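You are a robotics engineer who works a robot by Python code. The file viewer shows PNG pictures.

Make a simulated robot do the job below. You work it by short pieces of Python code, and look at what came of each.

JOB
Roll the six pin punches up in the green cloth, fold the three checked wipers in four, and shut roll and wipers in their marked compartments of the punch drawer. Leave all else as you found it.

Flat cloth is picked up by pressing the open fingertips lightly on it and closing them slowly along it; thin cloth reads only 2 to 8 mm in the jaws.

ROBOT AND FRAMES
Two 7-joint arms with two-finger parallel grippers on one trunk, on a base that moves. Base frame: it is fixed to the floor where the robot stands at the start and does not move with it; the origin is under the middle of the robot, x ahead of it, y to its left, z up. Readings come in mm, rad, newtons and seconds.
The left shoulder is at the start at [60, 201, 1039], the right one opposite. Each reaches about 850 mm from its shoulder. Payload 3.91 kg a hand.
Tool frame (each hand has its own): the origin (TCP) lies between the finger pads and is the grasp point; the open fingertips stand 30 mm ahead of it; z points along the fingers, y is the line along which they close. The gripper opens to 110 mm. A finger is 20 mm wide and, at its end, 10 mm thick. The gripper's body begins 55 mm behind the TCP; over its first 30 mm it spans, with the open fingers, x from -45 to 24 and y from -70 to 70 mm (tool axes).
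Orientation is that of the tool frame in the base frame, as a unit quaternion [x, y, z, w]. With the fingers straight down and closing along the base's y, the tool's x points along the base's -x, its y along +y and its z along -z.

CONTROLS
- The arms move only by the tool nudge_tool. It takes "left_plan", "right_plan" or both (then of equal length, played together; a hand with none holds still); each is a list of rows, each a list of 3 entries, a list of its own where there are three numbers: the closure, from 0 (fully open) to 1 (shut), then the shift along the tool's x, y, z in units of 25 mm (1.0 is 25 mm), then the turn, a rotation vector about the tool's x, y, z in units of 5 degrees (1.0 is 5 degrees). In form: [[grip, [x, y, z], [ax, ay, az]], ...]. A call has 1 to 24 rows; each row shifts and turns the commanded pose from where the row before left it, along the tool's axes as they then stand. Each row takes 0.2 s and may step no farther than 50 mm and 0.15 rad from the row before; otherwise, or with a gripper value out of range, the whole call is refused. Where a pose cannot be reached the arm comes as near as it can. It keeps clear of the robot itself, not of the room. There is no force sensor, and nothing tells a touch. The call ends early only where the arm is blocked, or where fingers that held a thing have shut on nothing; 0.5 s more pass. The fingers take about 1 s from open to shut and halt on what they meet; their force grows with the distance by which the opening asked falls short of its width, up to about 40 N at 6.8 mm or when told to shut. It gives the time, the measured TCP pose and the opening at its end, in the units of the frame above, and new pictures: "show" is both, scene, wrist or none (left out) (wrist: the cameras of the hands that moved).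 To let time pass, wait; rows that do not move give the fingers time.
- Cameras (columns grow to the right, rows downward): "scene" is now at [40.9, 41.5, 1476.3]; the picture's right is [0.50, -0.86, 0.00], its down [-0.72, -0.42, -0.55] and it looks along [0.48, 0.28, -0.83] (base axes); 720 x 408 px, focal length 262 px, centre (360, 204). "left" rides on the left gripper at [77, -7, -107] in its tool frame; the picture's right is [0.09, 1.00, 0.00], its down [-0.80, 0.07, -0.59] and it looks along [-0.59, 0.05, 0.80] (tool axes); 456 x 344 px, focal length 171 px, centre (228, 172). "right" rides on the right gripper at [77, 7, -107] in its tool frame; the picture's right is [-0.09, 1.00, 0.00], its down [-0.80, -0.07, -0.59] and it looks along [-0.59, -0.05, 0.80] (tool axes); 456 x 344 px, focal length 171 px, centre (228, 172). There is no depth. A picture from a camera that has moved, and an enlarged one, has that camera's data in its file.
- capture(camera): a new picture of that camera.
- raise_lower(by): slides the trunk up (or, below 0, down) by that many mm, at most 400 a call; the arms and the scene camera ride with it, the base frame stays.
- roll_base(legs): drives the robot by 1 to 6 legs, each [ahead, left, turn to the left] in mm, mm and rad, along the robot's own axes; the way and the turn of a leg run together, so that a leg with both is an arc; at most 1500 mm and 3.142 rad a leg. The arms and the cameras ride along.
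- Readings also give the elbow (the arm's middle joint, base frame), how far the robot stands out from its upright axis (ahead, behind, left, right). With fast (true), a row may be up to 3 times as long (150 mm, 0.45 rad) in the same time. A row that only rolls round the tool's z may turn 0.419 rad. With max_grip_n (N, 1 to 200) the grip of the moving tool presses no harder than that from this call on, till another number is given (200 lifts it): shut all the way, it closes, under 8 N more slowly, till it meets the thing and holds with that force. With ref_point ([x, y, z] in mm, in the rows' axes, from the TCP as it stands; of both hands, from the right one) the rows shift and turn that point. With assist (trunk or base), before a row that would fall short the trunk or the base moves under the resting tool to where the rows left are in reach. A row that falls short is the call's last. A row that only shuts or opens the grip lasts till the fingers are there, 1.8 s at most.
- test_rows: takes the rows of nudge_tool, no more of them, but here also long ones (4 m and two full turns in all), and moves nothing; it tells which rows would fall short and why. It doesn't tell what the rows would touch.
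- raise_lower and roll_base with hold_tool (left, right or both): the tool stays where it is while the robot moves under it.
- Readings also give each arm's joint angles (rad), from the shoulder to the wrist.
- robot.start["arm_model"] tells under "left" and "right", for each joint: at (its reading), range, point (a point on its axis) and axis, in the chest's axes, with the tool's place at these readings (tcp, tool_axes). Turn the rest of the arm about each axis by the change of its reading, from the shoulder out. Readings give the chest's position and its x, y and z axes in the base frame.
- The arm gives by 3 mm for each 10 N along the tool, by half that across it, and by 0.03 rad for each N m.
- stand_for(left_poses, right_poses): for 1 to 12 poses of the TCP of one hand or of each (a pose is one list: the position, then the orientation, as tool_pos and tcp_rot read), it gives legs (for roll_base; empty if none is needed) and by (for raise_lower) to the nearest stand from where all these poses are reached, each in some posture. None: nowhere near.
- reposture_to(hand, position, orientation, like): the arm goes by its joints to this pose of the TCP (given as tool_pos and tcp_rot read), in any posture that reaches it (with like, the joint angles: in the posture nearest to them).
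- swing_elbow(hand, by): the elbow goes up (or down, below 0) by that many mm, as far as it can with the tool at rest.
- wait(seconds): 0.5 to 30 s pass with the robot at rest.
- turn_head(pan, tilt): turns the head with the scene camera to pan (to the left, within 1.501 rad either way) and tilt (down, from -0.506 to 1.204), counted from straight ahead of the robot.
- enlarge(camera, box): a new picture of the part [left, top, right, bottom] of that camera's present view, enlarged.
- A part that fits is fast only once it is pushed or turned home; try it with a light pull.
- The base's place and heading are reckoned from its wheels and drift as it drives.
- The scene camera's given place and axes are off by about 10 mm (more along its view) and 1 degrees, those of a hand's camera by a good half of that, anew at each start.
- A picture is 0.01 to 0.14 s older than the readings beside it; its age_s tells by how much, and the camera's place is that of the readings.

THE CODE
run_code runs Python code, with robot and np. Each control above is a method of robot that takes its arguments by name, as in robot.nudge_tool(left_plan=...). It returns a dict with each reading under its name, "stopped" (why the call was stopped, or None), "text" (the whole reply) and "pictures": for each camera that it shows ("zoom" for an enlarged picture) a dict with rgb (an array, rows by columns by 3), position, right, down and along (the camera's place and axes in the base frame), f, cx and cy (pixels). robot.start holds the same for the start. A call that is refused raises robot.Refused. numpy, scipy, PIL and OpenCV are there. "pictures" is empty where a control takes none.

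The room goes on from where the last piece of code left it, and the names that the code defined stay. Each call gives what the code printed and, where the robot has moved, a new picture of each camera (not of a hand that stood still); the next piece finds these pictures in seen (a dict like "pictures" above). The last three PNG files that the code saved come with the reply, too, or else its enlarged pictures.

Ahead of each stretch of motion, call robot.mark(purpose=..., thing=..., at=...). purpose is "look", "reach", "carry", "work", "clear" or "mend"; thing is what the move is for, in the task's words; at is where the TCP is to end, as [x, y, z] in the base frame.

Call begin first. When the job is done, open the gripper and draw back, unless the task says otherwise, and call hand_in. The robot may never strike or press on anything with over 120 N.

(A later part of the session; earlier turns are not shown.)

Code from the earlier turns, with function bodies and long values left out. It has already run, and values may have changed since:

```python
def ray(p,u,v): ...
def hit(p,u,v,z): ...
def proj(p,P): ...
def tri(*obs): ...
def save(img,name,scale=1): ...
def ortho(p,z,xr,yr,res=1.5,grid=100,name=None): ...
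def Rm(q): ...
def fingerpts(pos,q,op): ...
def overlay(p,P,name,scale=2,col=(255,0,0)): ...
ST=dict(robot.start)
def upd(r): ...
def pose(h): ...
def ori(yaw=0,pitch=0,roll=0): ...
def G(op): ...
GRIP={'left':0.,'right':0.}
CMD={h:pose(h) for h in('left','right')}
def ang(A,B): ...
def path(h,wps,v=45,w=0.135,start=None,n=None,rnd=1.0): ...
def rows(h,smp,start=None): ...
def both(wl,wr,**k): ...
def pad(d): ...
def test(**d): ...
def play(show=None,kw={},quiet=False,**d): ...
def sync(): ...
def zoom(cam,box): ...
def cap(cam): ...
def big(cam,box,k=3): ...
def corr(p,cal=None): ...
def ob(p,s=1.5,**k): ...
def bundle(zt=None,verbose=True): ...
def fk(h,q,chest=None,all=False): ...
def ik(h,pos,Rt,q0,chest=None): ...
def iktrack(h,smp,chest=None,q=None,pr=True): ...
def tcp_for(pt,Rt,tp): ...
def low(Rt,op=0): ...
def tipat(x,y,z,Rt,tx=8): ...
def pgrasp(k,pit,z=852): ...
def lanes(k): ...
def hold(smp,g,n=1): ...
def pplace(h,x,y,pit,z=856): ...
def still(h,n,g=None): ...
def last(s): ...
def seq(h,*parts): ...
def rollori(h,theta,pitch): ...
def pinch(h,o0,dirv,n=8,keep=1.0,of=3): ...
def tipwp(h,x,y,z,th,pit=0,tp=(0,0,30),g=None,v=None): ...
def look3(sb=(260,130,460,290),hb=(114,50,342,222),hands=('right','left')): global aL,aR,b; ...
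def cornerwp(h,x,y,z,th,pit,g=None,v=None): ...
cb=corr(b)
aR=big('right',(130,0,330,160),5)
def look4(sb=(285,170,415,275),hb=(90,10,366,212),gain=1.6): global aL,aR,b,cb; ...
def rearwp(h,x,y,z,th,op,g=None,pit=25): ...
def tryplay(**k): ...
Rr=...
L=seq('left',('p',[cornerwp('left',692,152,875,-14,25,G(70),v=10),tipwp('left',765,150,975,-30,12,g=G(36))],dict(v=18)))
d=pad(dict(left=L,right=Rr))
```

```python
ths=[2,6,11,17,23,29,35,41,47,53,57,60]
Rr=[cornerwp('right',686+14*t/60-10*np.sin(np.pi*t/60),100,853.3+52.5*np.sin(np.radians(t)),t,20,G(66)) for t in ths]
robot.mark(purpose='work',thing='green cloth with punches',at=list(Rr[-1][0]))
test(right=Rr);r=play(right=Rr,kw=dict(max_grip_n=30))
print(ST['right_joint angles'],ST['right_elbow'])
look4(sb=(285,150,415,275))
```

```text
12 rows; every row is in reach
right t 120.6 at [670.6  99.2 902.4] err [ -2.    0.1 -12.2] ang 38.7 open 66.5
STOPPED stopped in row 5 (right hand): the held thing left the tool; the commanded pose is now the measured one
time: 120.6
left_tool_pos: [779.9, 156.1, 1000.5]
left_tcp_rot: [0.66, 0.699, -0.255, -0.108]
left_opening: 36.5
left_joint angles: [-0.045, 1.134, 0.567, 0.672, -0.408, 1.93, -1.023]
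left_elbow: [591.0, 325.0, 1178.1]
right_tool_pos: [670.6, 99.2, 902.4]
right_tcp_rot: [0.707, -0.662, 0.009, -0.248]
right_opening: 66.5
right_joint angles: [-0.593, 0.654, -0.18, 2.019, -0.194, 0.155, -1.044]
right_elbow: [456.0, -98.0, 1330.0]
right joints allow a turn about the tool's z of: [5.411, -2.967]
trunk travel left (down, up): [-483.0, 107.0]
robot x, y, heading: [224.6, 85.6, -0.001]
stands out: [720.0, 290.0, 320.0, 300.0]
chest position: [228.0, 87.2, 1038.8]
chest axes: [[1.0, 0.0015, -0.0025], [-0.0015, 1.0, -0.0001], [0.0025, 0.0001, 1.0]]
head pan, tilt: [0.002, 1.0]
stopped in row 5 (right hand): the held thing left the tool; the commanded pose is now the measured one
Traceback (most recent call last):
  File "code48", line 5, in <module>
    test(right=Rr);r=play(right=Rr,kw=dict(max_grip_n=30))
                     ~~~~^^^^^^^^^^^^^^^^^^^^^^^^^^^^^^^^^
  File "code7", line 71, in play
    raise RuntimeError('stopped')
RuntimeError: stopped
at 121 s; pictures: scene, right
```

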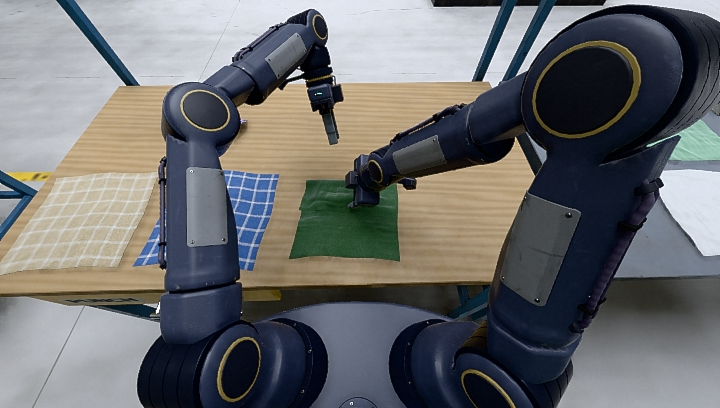

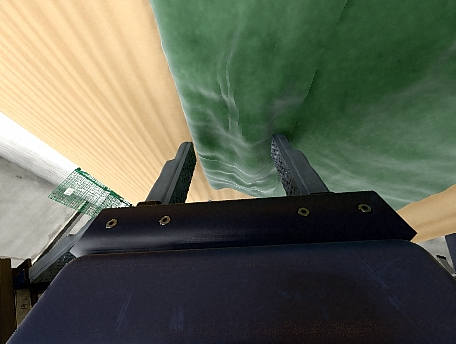

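```python
look4(sb=(285,150,415,275))
```

```text
at 121 s; pictures: b.png, a.png
```

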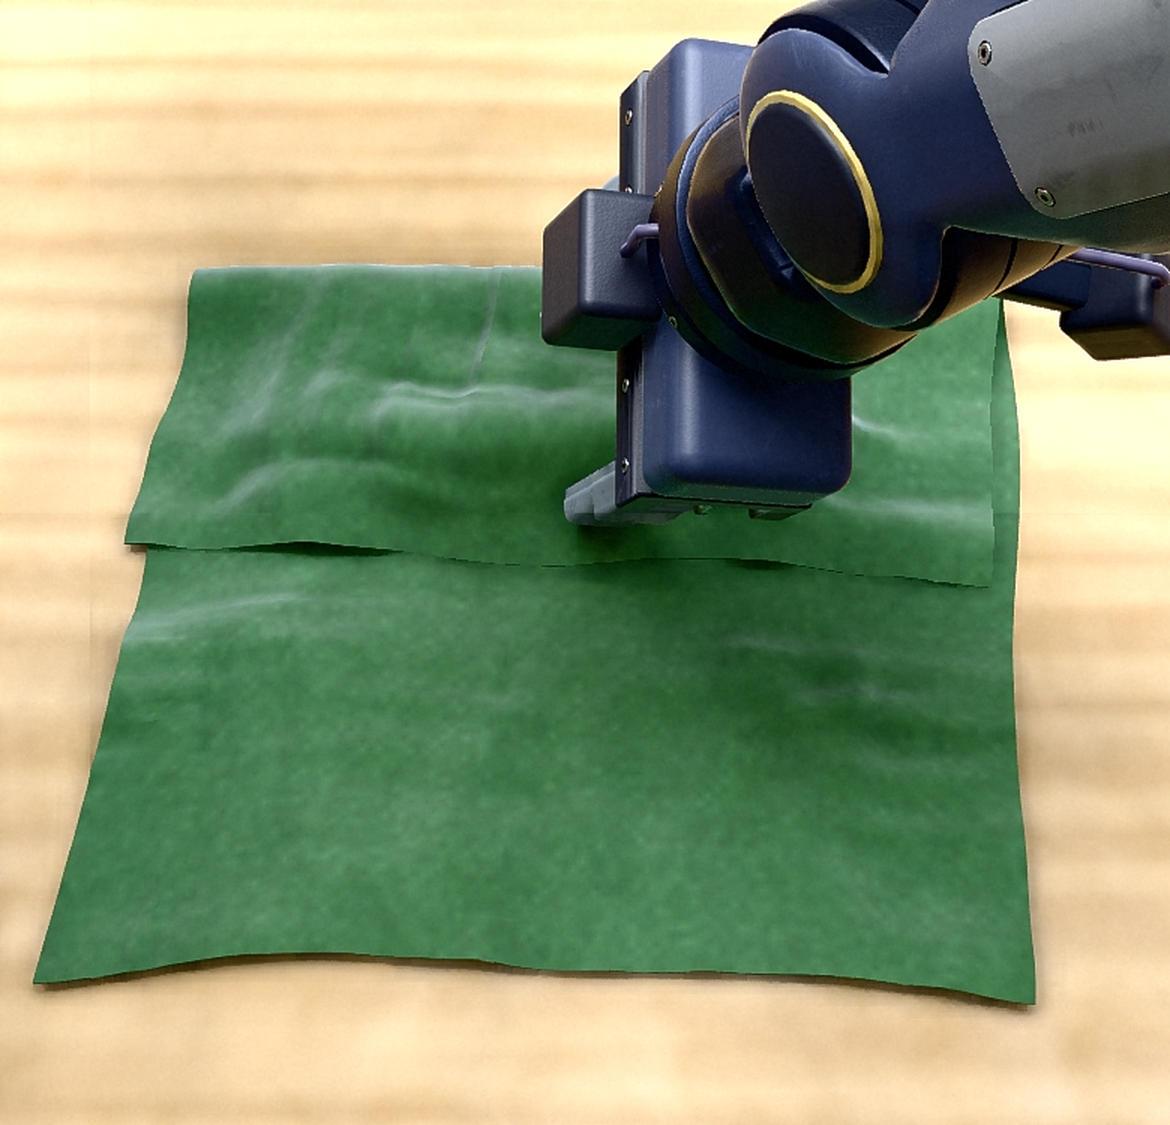

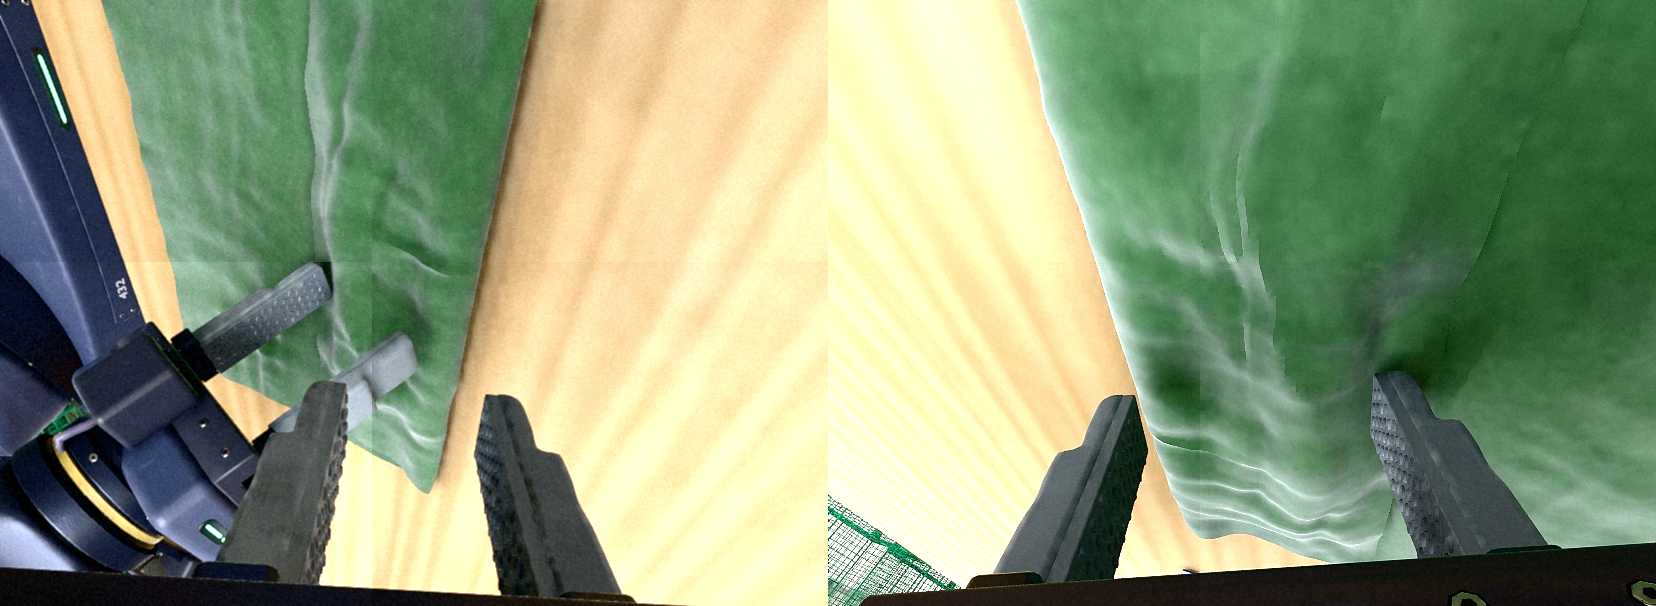

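```python
for uv in [(250,268),(480,266),(480,400),(480,470),(400,510),(300,545),(520,565),(700,560),(950,582),(150,972),(300,953),(540,968),(880,985),(1030,1000)]: print(uv,hit(cb,uv[0]/1.5,uv[1]/1.5,853),hit(cb,uv[0]/1.5,uv[1]/1.5,865)[:2])
def plainsave(p,name,gain=1.5,s=1): save((p['rgb']*gain).clip(0,255),name,s)
plainsave(big('left',(150,20,290,160),6),'a.png',1.6,1.2)
```

```text
(250, 268) [737.8 220.8 853. ] [728.7 218.1]
(480, 266) [739.3 148.3 853. ] [730.1 147.1]
(480, 400) [688.2 145.8 853. ] [680.  144.6]
(480, 470) [662.9 144.6 853. ] [655.3 143.4]
(400, 510) [648.7 167.5 853. ] [641.3 165.9]
(300, 545) [636.5 195.9 853. ] [629.4 193.7]
(520, 565) [630.2 131.3 853. ] [623.2 130.5]
(700, 560) [632.3  79.  853. ] [625.3  79.1]
(950, 582) [625.5   6.5 853. ] [618.6   8.1]
(150, 972) [505.8 223.6 853. ] [501.3 220.8]
(300, 953) [511.3 184.7 853. ] [506.7 182.7]
(540, 968) [507.6 121.2 853. ] [503.1 120.5]
(880, 985) [503.5  31.8 853. ] [499.1  33. ]
(1030, 1000) [499.7  -7.2 853. ] [495.3  -5.3]
at 121 s; pictures: a.png
```

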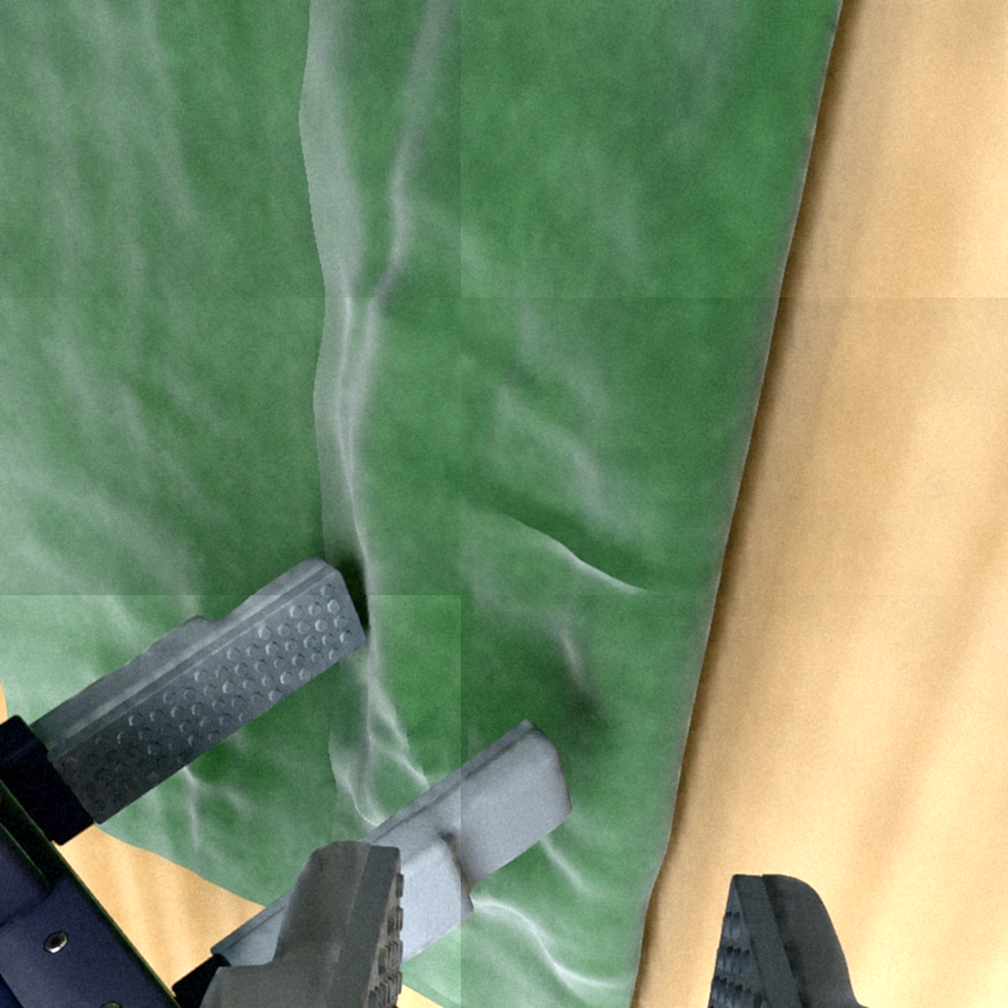

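```python
sync();GRIP['right']=G(66)
robot.mark(purpose='work',thing='green cloth with punches',at=list(cornerwp('right',725,88,863,0,25)[0]))
Rr=seq('right',('p',[cornerwp('right',678,96,893,15,22,G(50),v=14),cornerwp('right',670,88,884,0,25,G(4))],dict(v=14,w=0.1)))
L=seq('left',('p',[cornerwp('left',700,152,920,-12,20,G(15)),cornerwp('left',670,150,884,0,25,G(4))],dict(v=22)))
d=pad(dict(left=L,right=Rr))
for h,y in(('left',150),('right',88)):
    s=d[h];s+=path(h,[cornerwp(h,670,y,863.3,0,25)],start=s[-1],v=8);s+=path(h,[cornerwp(h,724,y,863.0,0,25)],start=s[-1],v=8)
test(**d);r=play(**d,kw=dict(max_grip_n=200))
look4(sb=(285,150,415,275))
```

```text
20 rows; every row is in reach
left t 125.1 at [723.7 154.4 895.4] err [-0.3  0.8  1. ] ang 0.3 open 3.2
right t 125.1 at [723.2  84.9 895.5] err [-0.8  0.5  1.1] ang 0.3 open 4.0
at 125 s; pictures: scene, right, left, b.png, a.png
```

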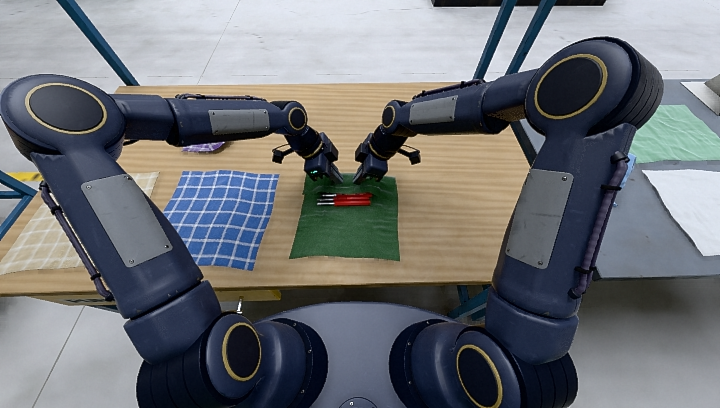

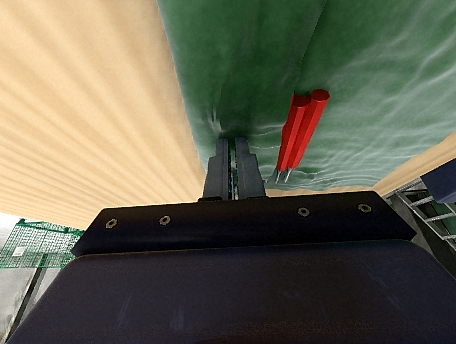

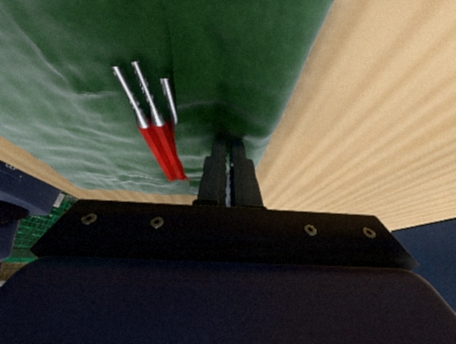

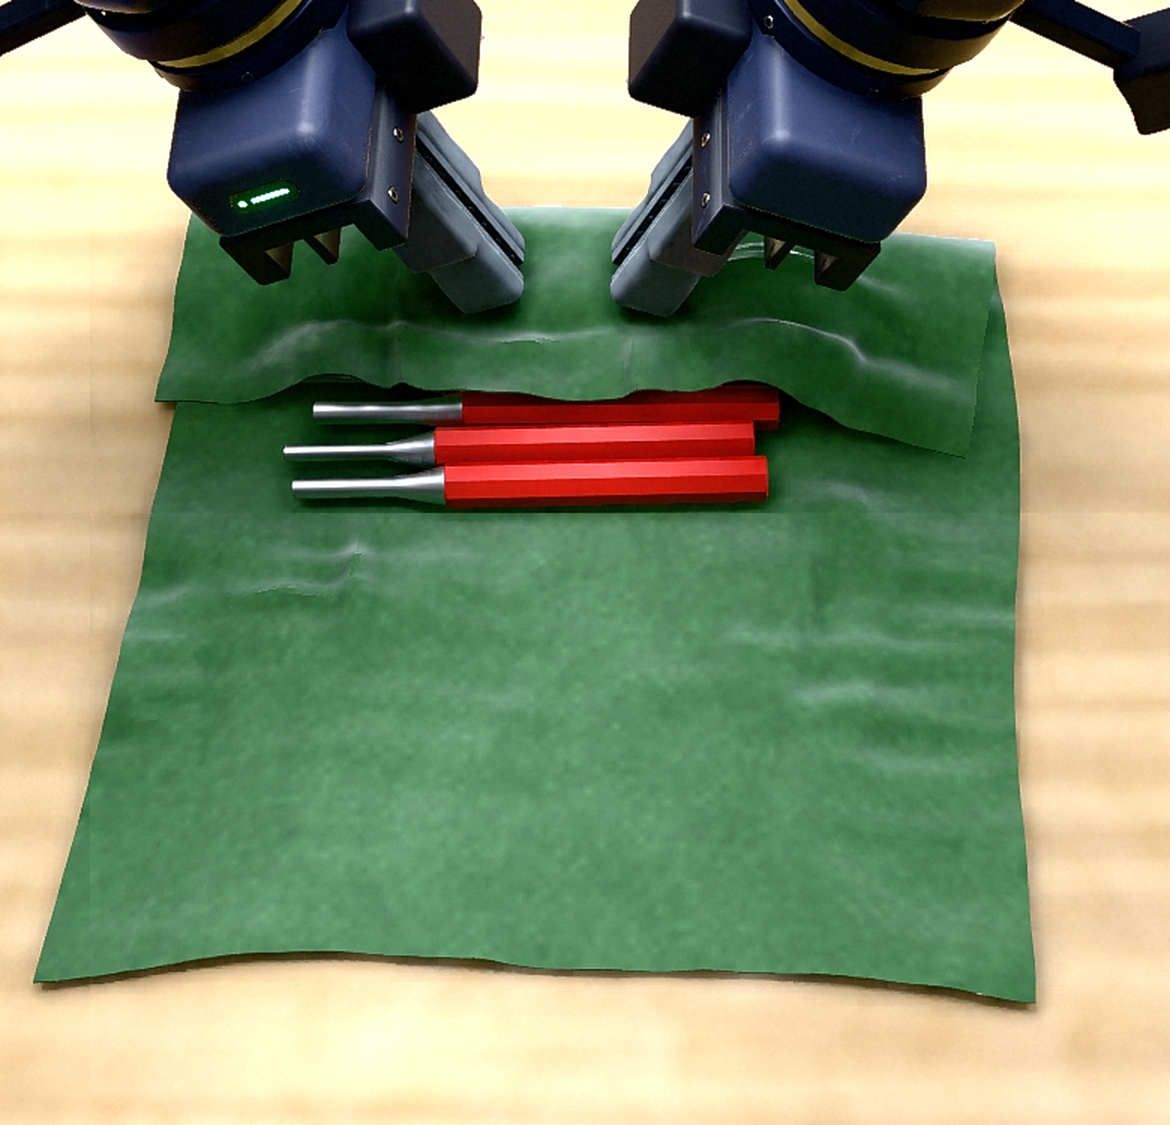

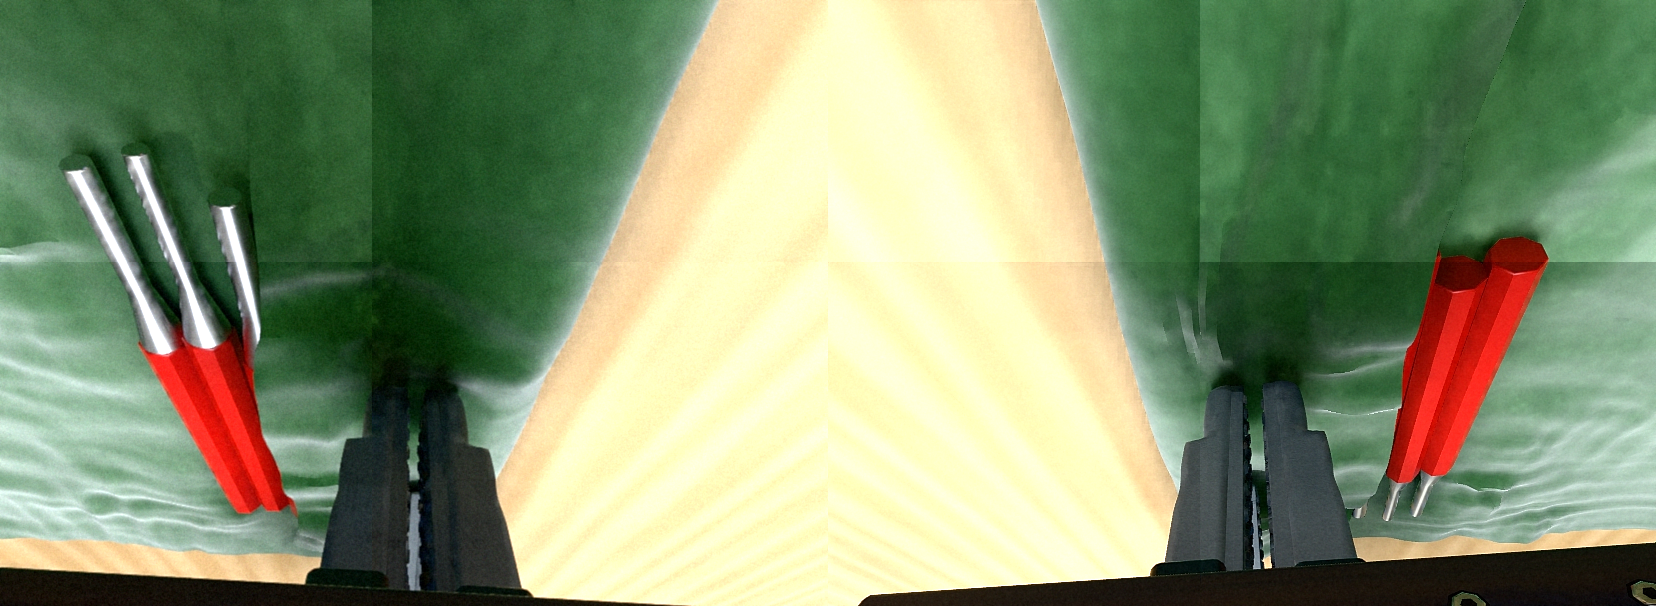

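```python
robot.mark(purpose='work',thing='green cloth with punches',at=list(cornerwp('right',748,88,863,0,25)[0]))
L=seq('left',('p',[cornerwp('left',748,150,863,0,25)],dict(v=8)),('p',[cornerwp('left',748,152,885,0,25,v=12),tipwp('left',640,250,930,0,10,g=G(26))],dict(v=28)))
Rr=seq('right',('p',[cornerwp('right',748,88,863,0,25)],dict(v=8)),('p',[cornerwp('right',748,88,885,0,25,v=12),tipwp('right',663,108,892,0,10,g=G(30))],dict(v=16)))
d=pad(dict(left=L,right=Rr));test(**d);r=play(**d)
look4(sb=(285,150,415,275),hb=(114,30,342,202))
```

```text
13 rows; every row is in reach
left t 128.3 at [639.1 256.2 959.7] err [-0.9  1.   0.2] ang 0.1 open 26.0
right t 128.3 at [662.8 102.7 921.7] err [-0.2 -0.1  0.2] ang 0.3 open 30.0
at 128 s; pictures: scene, right, left, b.png, a.png
```

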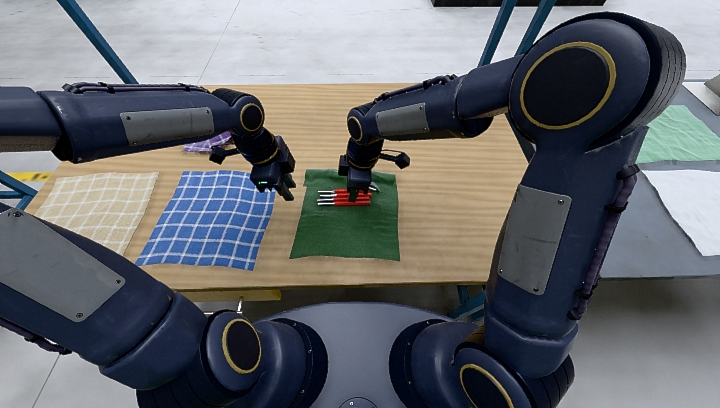

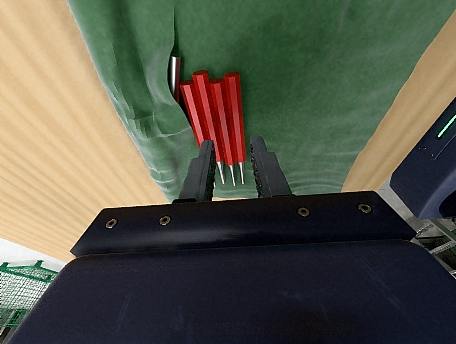

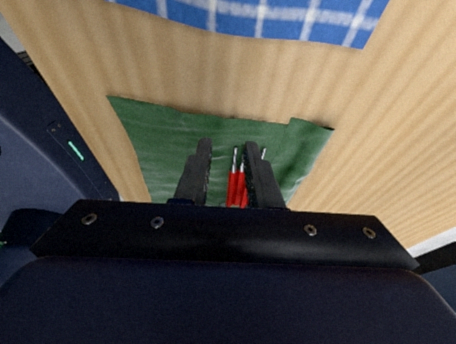

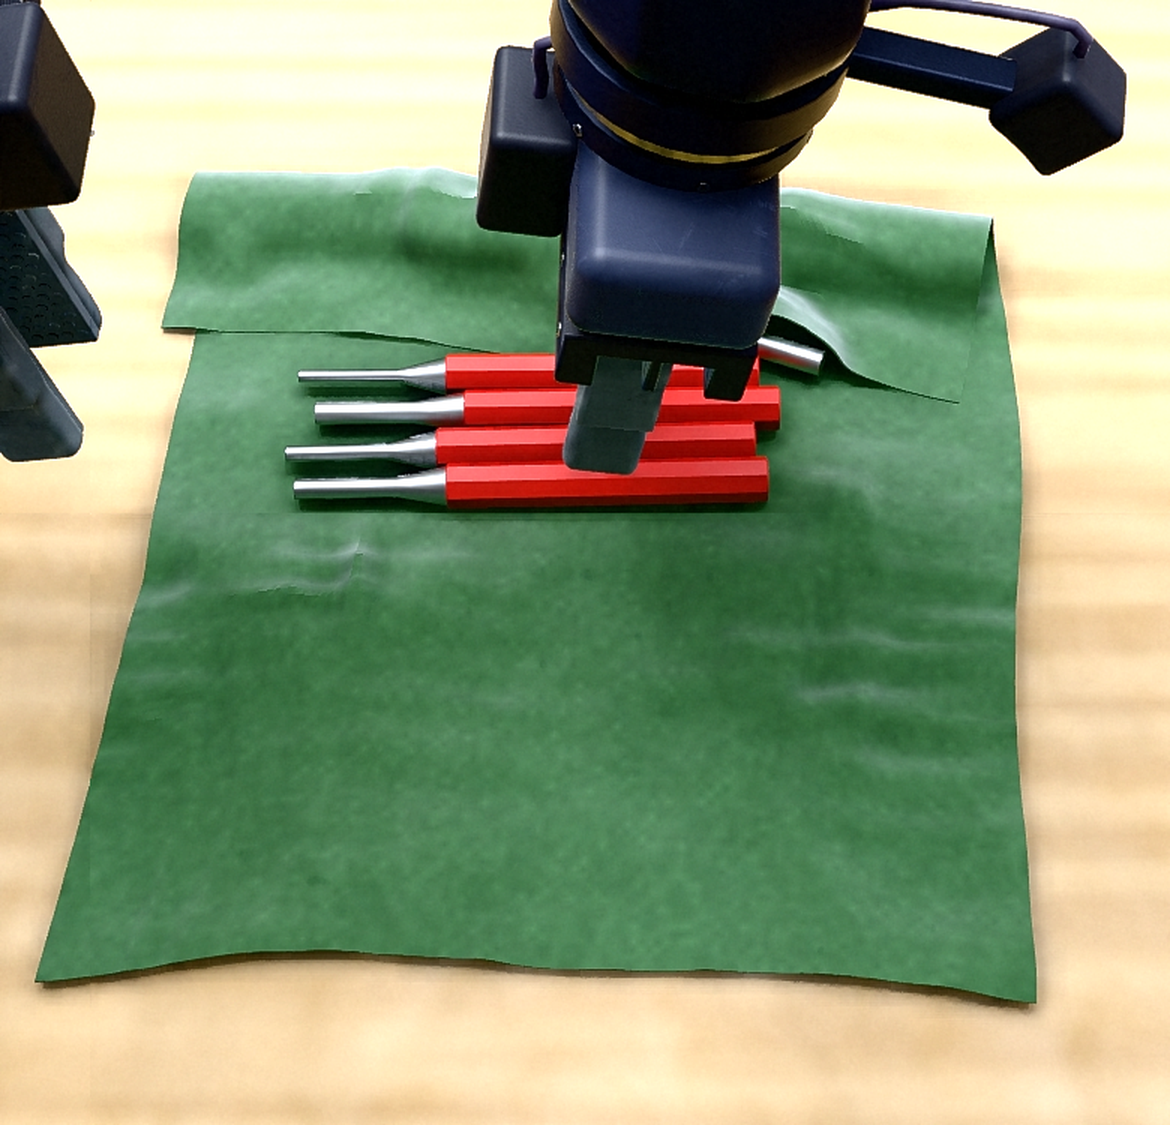

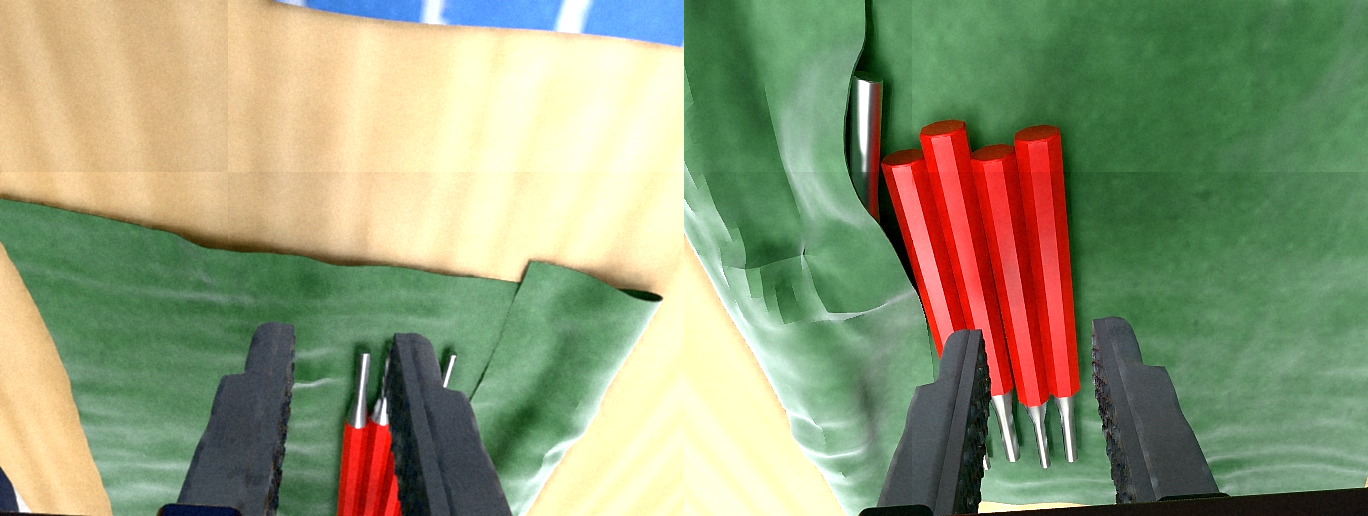

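```python
ca=corr(aR)
for n,(u,v),(u2,v2) in [('r1 butt',(768,480),(1038,133)),('r2 butt',(756,441),(993,153)),('r3 butt',(780,407),(943,128)),('r4 butt',(759,370),(902,157)),('r1 tip',(295,487),(1072,461)),('r2 tip',(286,454),(1046,466)),('r3 tip',(316,412),(1010,460)),('p4 tip',(821,362),(868,77))]:
    print(n,tri((cb,u/1.5,v/1.5),(ca,u2-684,v2)),hit(cb,u/1.5,v/1.5,857))
for uv in [(195,174),(430,170),(790,190),(990,218),(163,327),(350,332),(500,350),(958,402)]: print(uv,hit(cb,uv[0]/1.5,uv[1]/1.5,853),hit(cb,uv[0]/1.5,uv[1]/1.5,862)[:2])
```

```text
r1 butt (array([659.6,  60. , 854.7]), [0.9, 0.9]) [657.5  59.4 857. ]
r2 butt (array([672.6,  63.5, 856.1]), [1.0, 1.0]) [671.3  62.7 857. ]
r3 butt (array([685.5,  56. , 855.3]), [0.9, 0.9]) [683.7  55.3 857. ]
r4 butt (array([698.5,  62. , 856.1]), [0.8, 0.8]) [697.3  61.5 857. ]
r1 tip (array([654.5, 199.6, 858.4]), [1.4, 1.4]) [653.9 199.1 857. ]
r2 tip (array([667. , 203.5, 857.1]), [1.4, 1.4]) [665.5 202.8 857. ]
r3 tip (array([682.9, 196.2, 857.3]), [2.2, 2.2]) [680.6 195.2 857. ]
p4 tip (array([702.6,  42.7, 854.5]), [0.6, 0.6]) [700.4  42.5 857. ]
(195, 174) [776.  243.1 853. ] [768.5 240.8]
(430, 170) [778.4 167.1 853. ] [770.9 165.9]
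(790, 190) [771.2  50.3 853. ] [763.8  50.8]
(990, 218) [760.2 -13.7 853. ] [753.  -12.2]
(163, 327) [714.7 246.1 853. ] [708.2 243.7]
(350, 332) [713.3 188.  853. ] [706.8 186.4]
(500, 350) [706.9 141.2 853. ] [700.5 140.4]
(958, 402) [688.7   0.8 853. ] [682.6   2.1]
at 128 s; pictures: none, as the robot has not moved
```

```python
h='right'
robot.mark(purpose='reach',thing='pin punches',at=list(cornerwp(h,656,108,853,0,10)[0]))
Rr=seq(h,('p',[cornerwp(h,676.5,108,875,0,10,G(3))],dict(v=8)),('p',[cornerwp(h,676.5,108,861.8,0,10)],dict(v=6)))
Rr+=[cornerwp(h,676.5,108,861.8,0,10,G(o)) for o in(10,16,22,28,33,33)]
Rr+=path(h,[cornerwp(h,672,108,871,0,10),cornerwp(h,657,108,872,0,10)],start=Rr[-1],v=10)
test(right=Rr);r=play(right=Rr)
look4(sb=(285,150,415,275),hb=(114,30,342,202))
```

```text
18 rows; every row is in reach
right t 132.4 at [656.6 114.  903.9] err [-0.4  1.4  0.6] ang 0.1 open 33.0
at 132 s; pictures: scene, right, b.png, a.png
```

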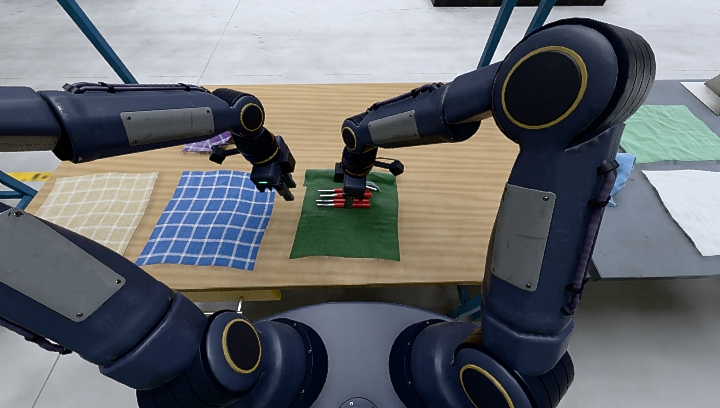

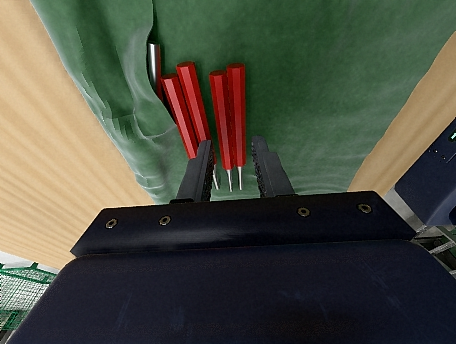

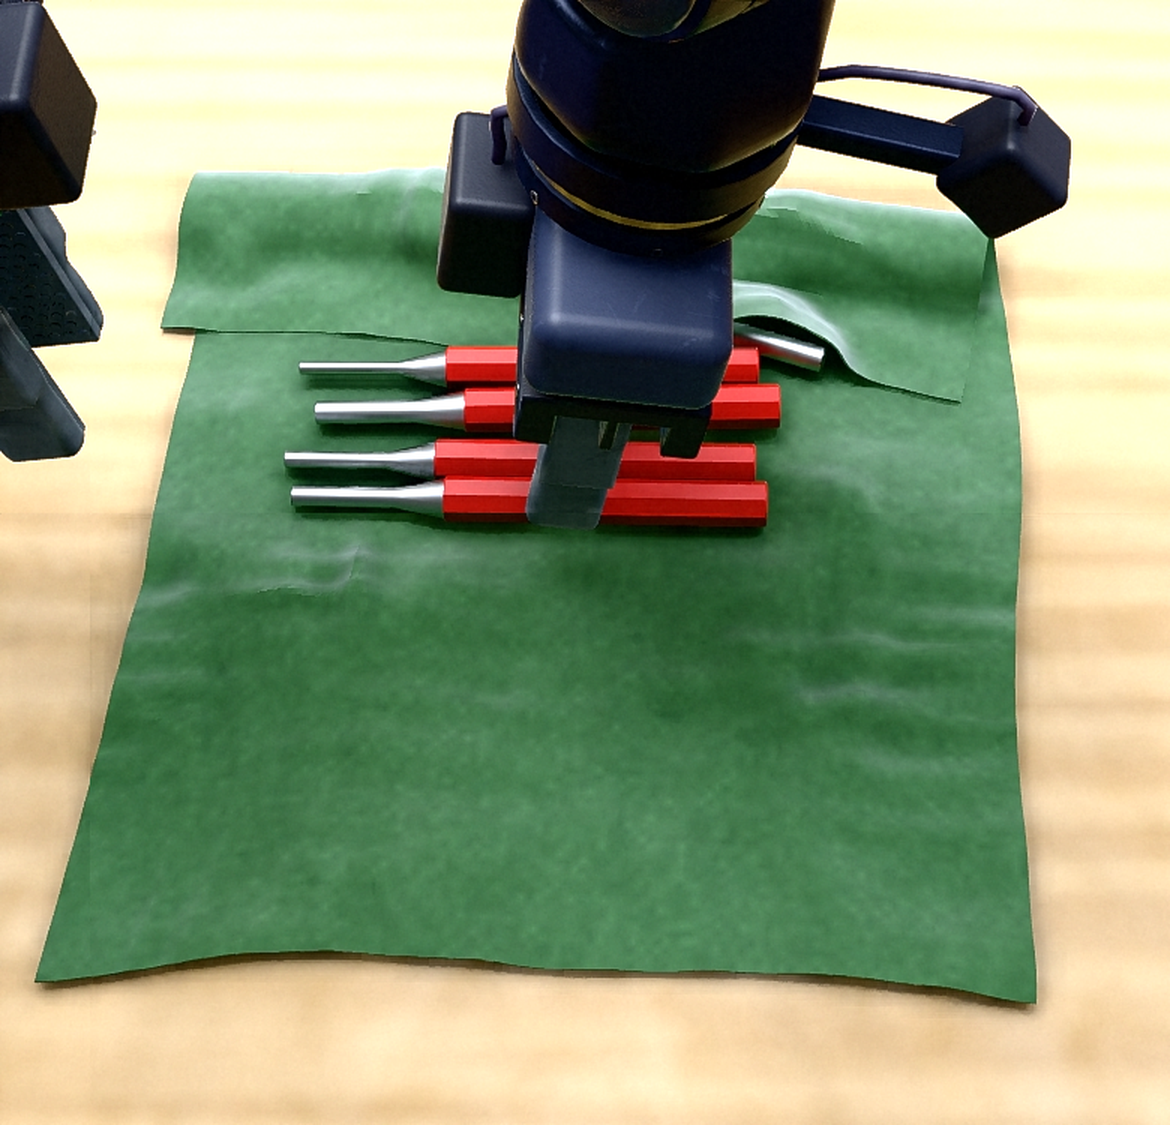

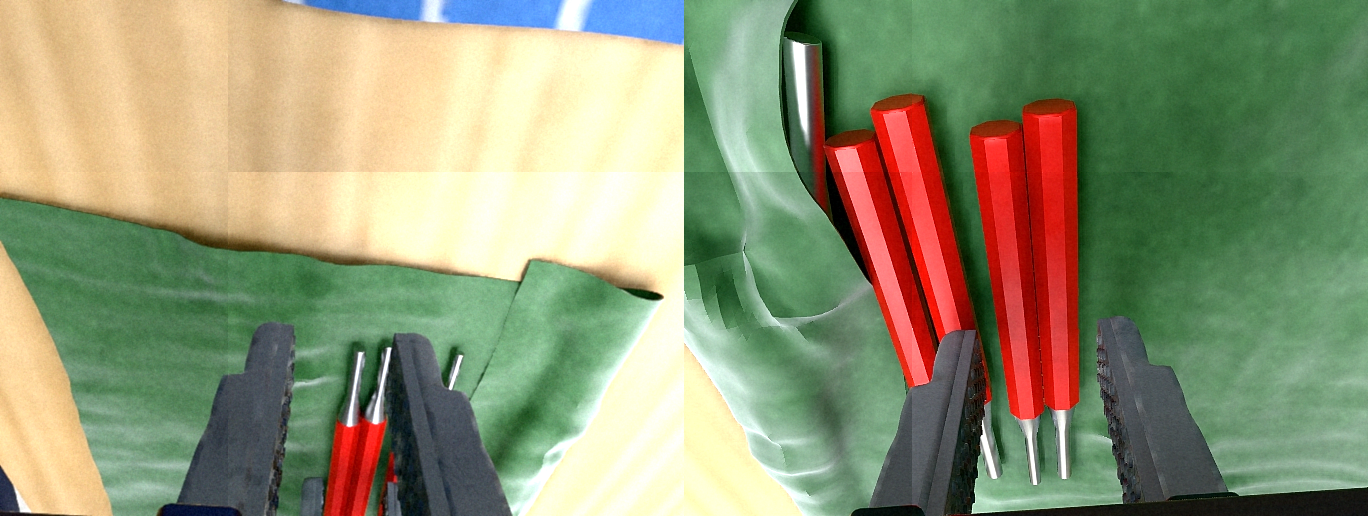

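```python
h='right'
Rr=[cornerwp(h,x,104,z,0,10,G(33)) for x,z in[(654,867),(653.5,863),(654,861),(656,859.5),(658,857),(659.5,854.5),(659.5,852.6),(658,852.6)]]
r=play(right=Rr)
e=pose(h)[0]-CMD[h][0]
if e[2]<2:
    r=play(right=hold([Rr[-1]],1.0)[1:])
look4(sb=(285,150,415,275),hb=(114,30,342,202))
```

```text
right t 134.4 at [657.6 109.1 884.5] err [-0.4  0.5  0.6] ang 0.1 open 33.0
right t 139.6 at [657.6 109.6 884.9] err [-0.4  1.   1. ] ang 0.2 open 24.2
at 142 s; pictures: scene, right, b.png, a.png
```

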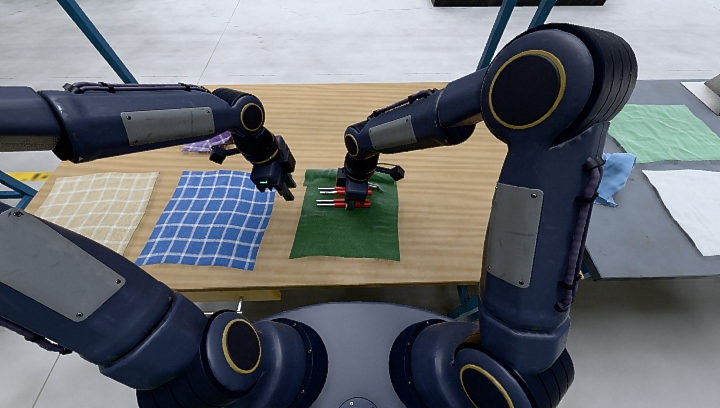

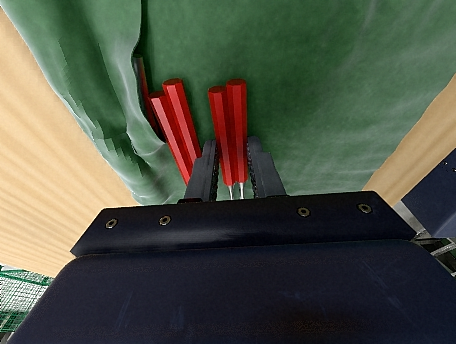

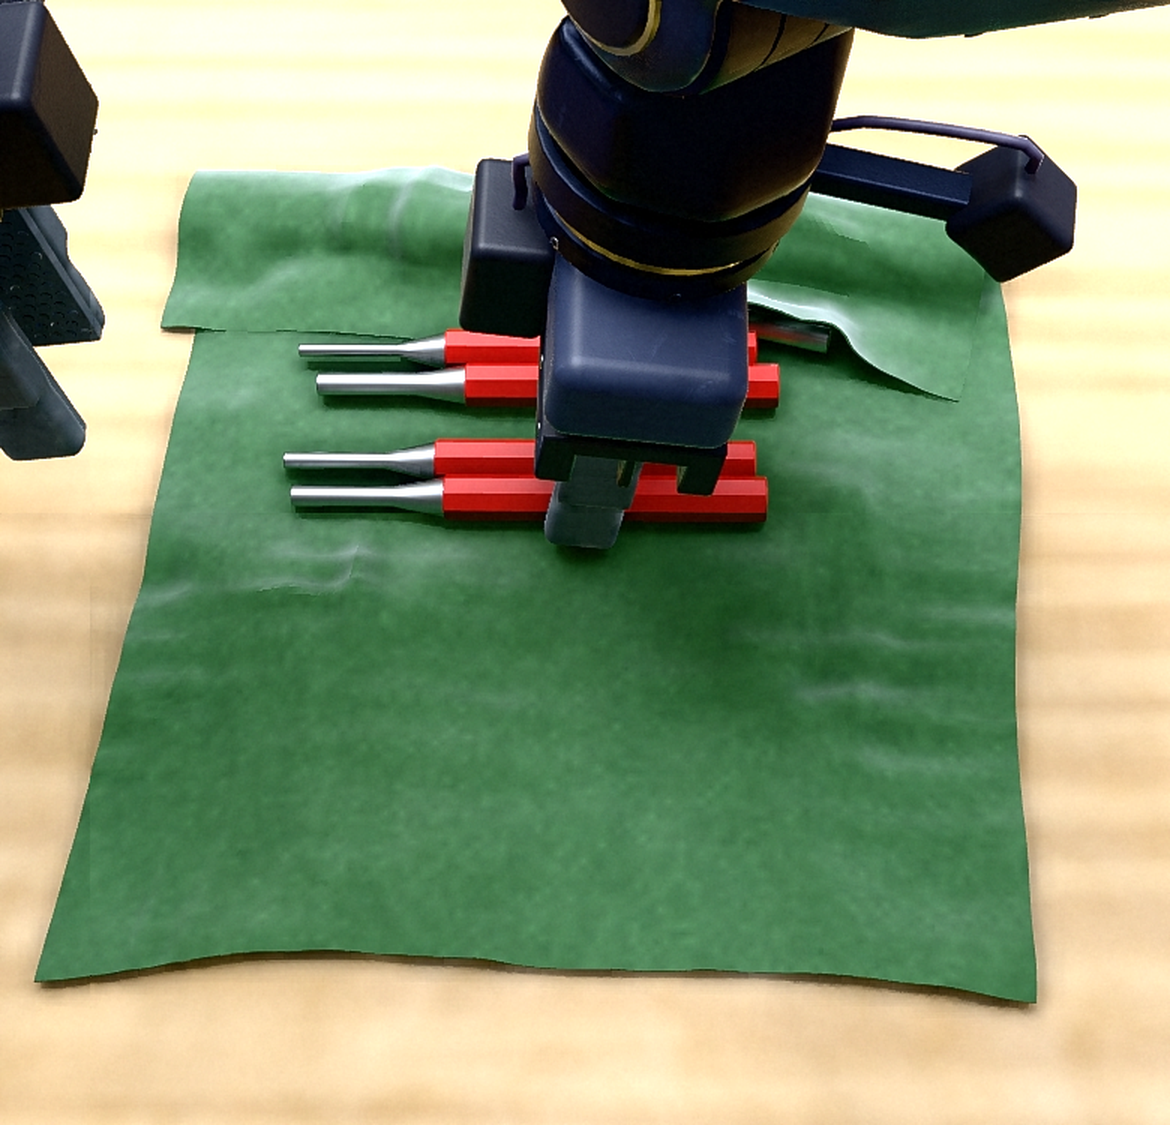

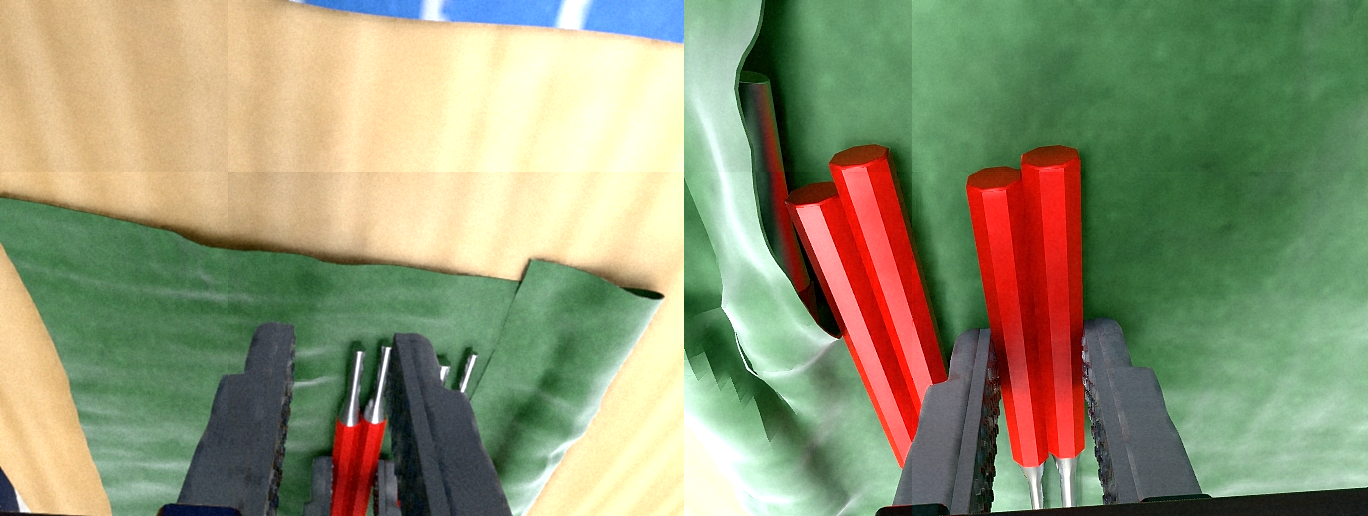

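```python
Rr=seq('right',('p',[cornerwp('right',657,102,880,0,10,v=14),cornerwp('right',700,-70,895,0,10)],dict(v=30)))
L=seq('left',('w',2),('p',[cornerwp('left',722,140,890,0,10,G(102)),cornerwp('left',728,126,875,0,10,v=14),cornerwp('left',728,126,852.8,0,10,v=8)],dict(v=22)))
robot.mark(purpose='work',thing='pin punches',at=list(cornerwp('left',745,126,853,0,10)[0]))
d=pad(dict(left=L,right=Rr));test(**d);r=play(**d)
ops=[94,88,82,76,70,64,59,55,51]
r=play(left=[cornerwp('left',max(728,772-o/2),126,852.8,0,10,G(o)) for o in ops])
look4(sb=(285,150,415,275),hb=(114,30,342,202))
```

```text
15 rows; every row is in reach
left t 146.5 at [727.3 121.8 884.1] err [-0.7  0.4  0. ] ang 0.1 open 101.8
right t 146.5 at [699.3 -65.1 925.5] err [-0.7  0.3 -0.8] ang 0.2 open 24.2
left t 149.3 at [746.1 122.2 884.3] err [-0.4  0.8  0.2] ang 0.3 open 52.0
at 152 s; pictures: scene, right, left, b.png, a.png
```

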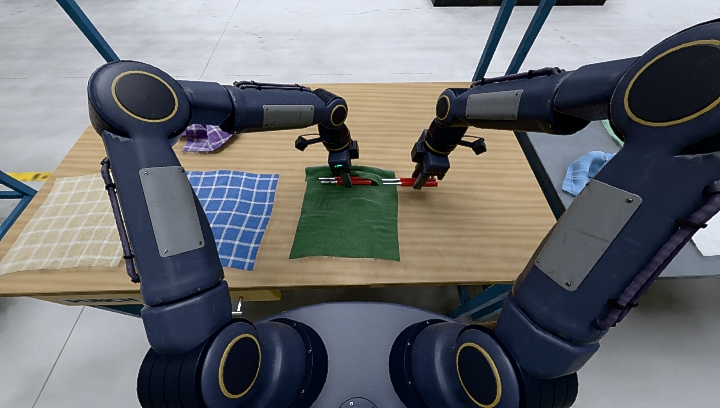

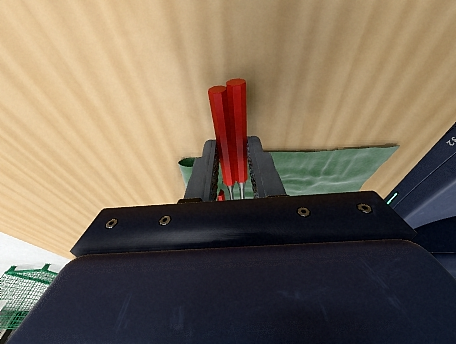

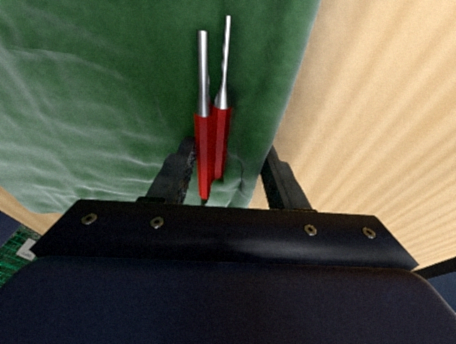

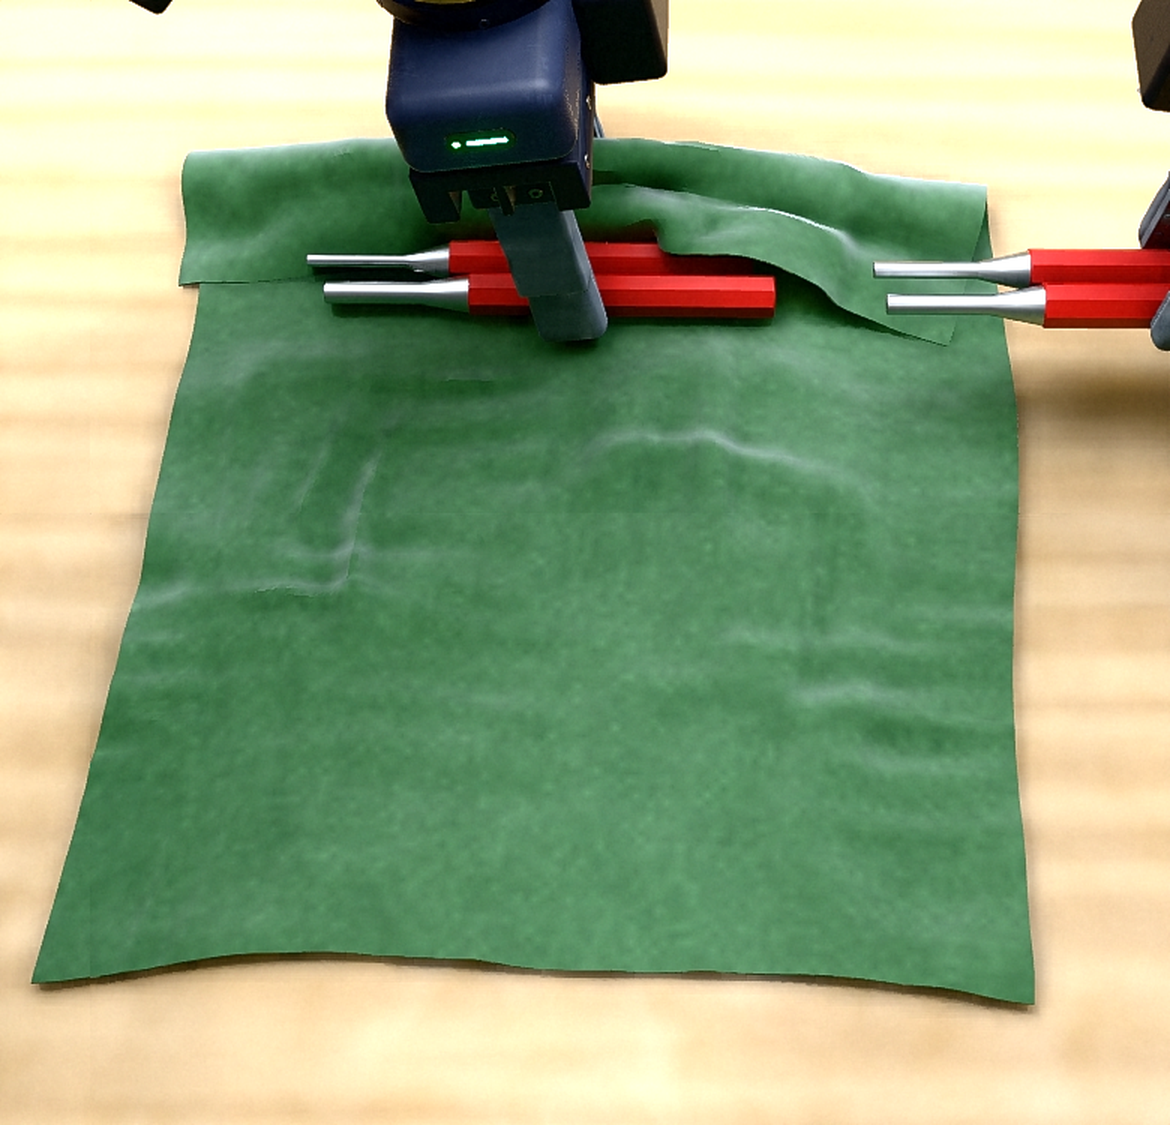

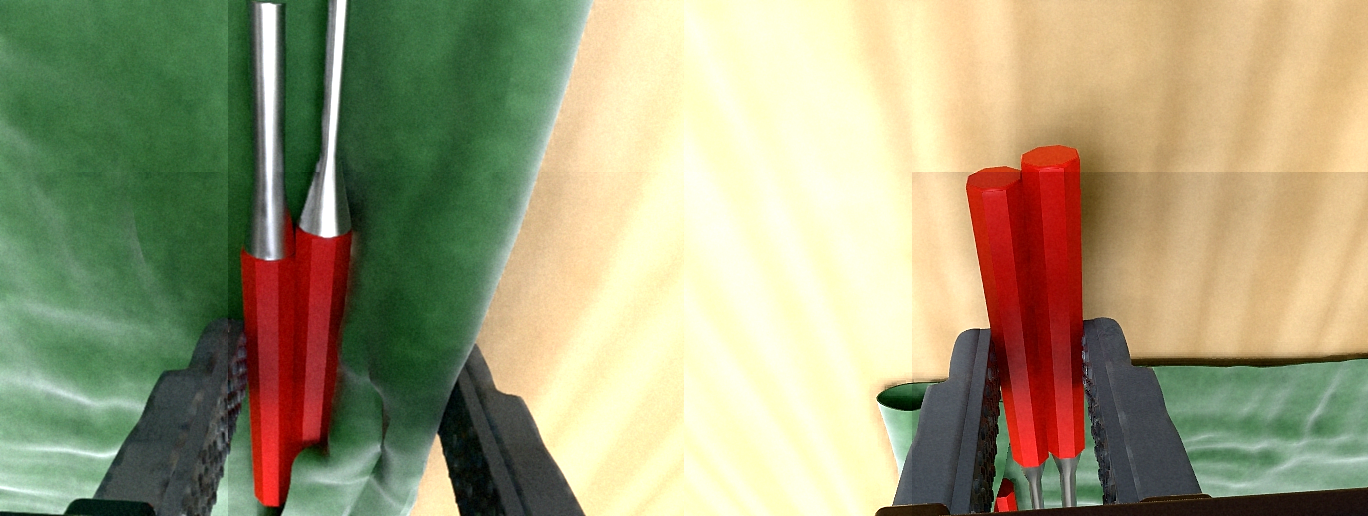

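```python
robot.mark(purpose='carry',thing='pin punches',at=list(cornerwp('right',752,106,866,0,10)[0]))
L=seq('left',('g',G(64)),('p',[cornerwp('left',746,128,890,0,10,v=14),tipwp('left',660,215,905,0,5,g=G(26)),tipwp('left',540,222,890,0,0)],dict(v=30)))
Rr=seq('right',('w',5),('p',[cornerwp('right',750,90,898,0,10),cornerwp('right',752,105,884,0,10,v=12),cornerwp('right',752,105,866.5,0,10,v=6)],dict(v=30)))
d=pad(dict(left=L,right=Rr));test(**d);r=play(**d)
look4(sb=(285,150,415,275),hb=(114,30,342,202))
```

```text
17 rows; every row is in reach
left t 156.9 at [539.4 223.3 919.5] err [-0.6  1.3 -0.5] ang 0.2 open 26.0
right t 156.9 at [752.1 110.5 898. ] err [0.1 0.9 0.2] ang 0.2 open 24.2
at 160 s; pictures: scene, right, left, b.png, a.png
```

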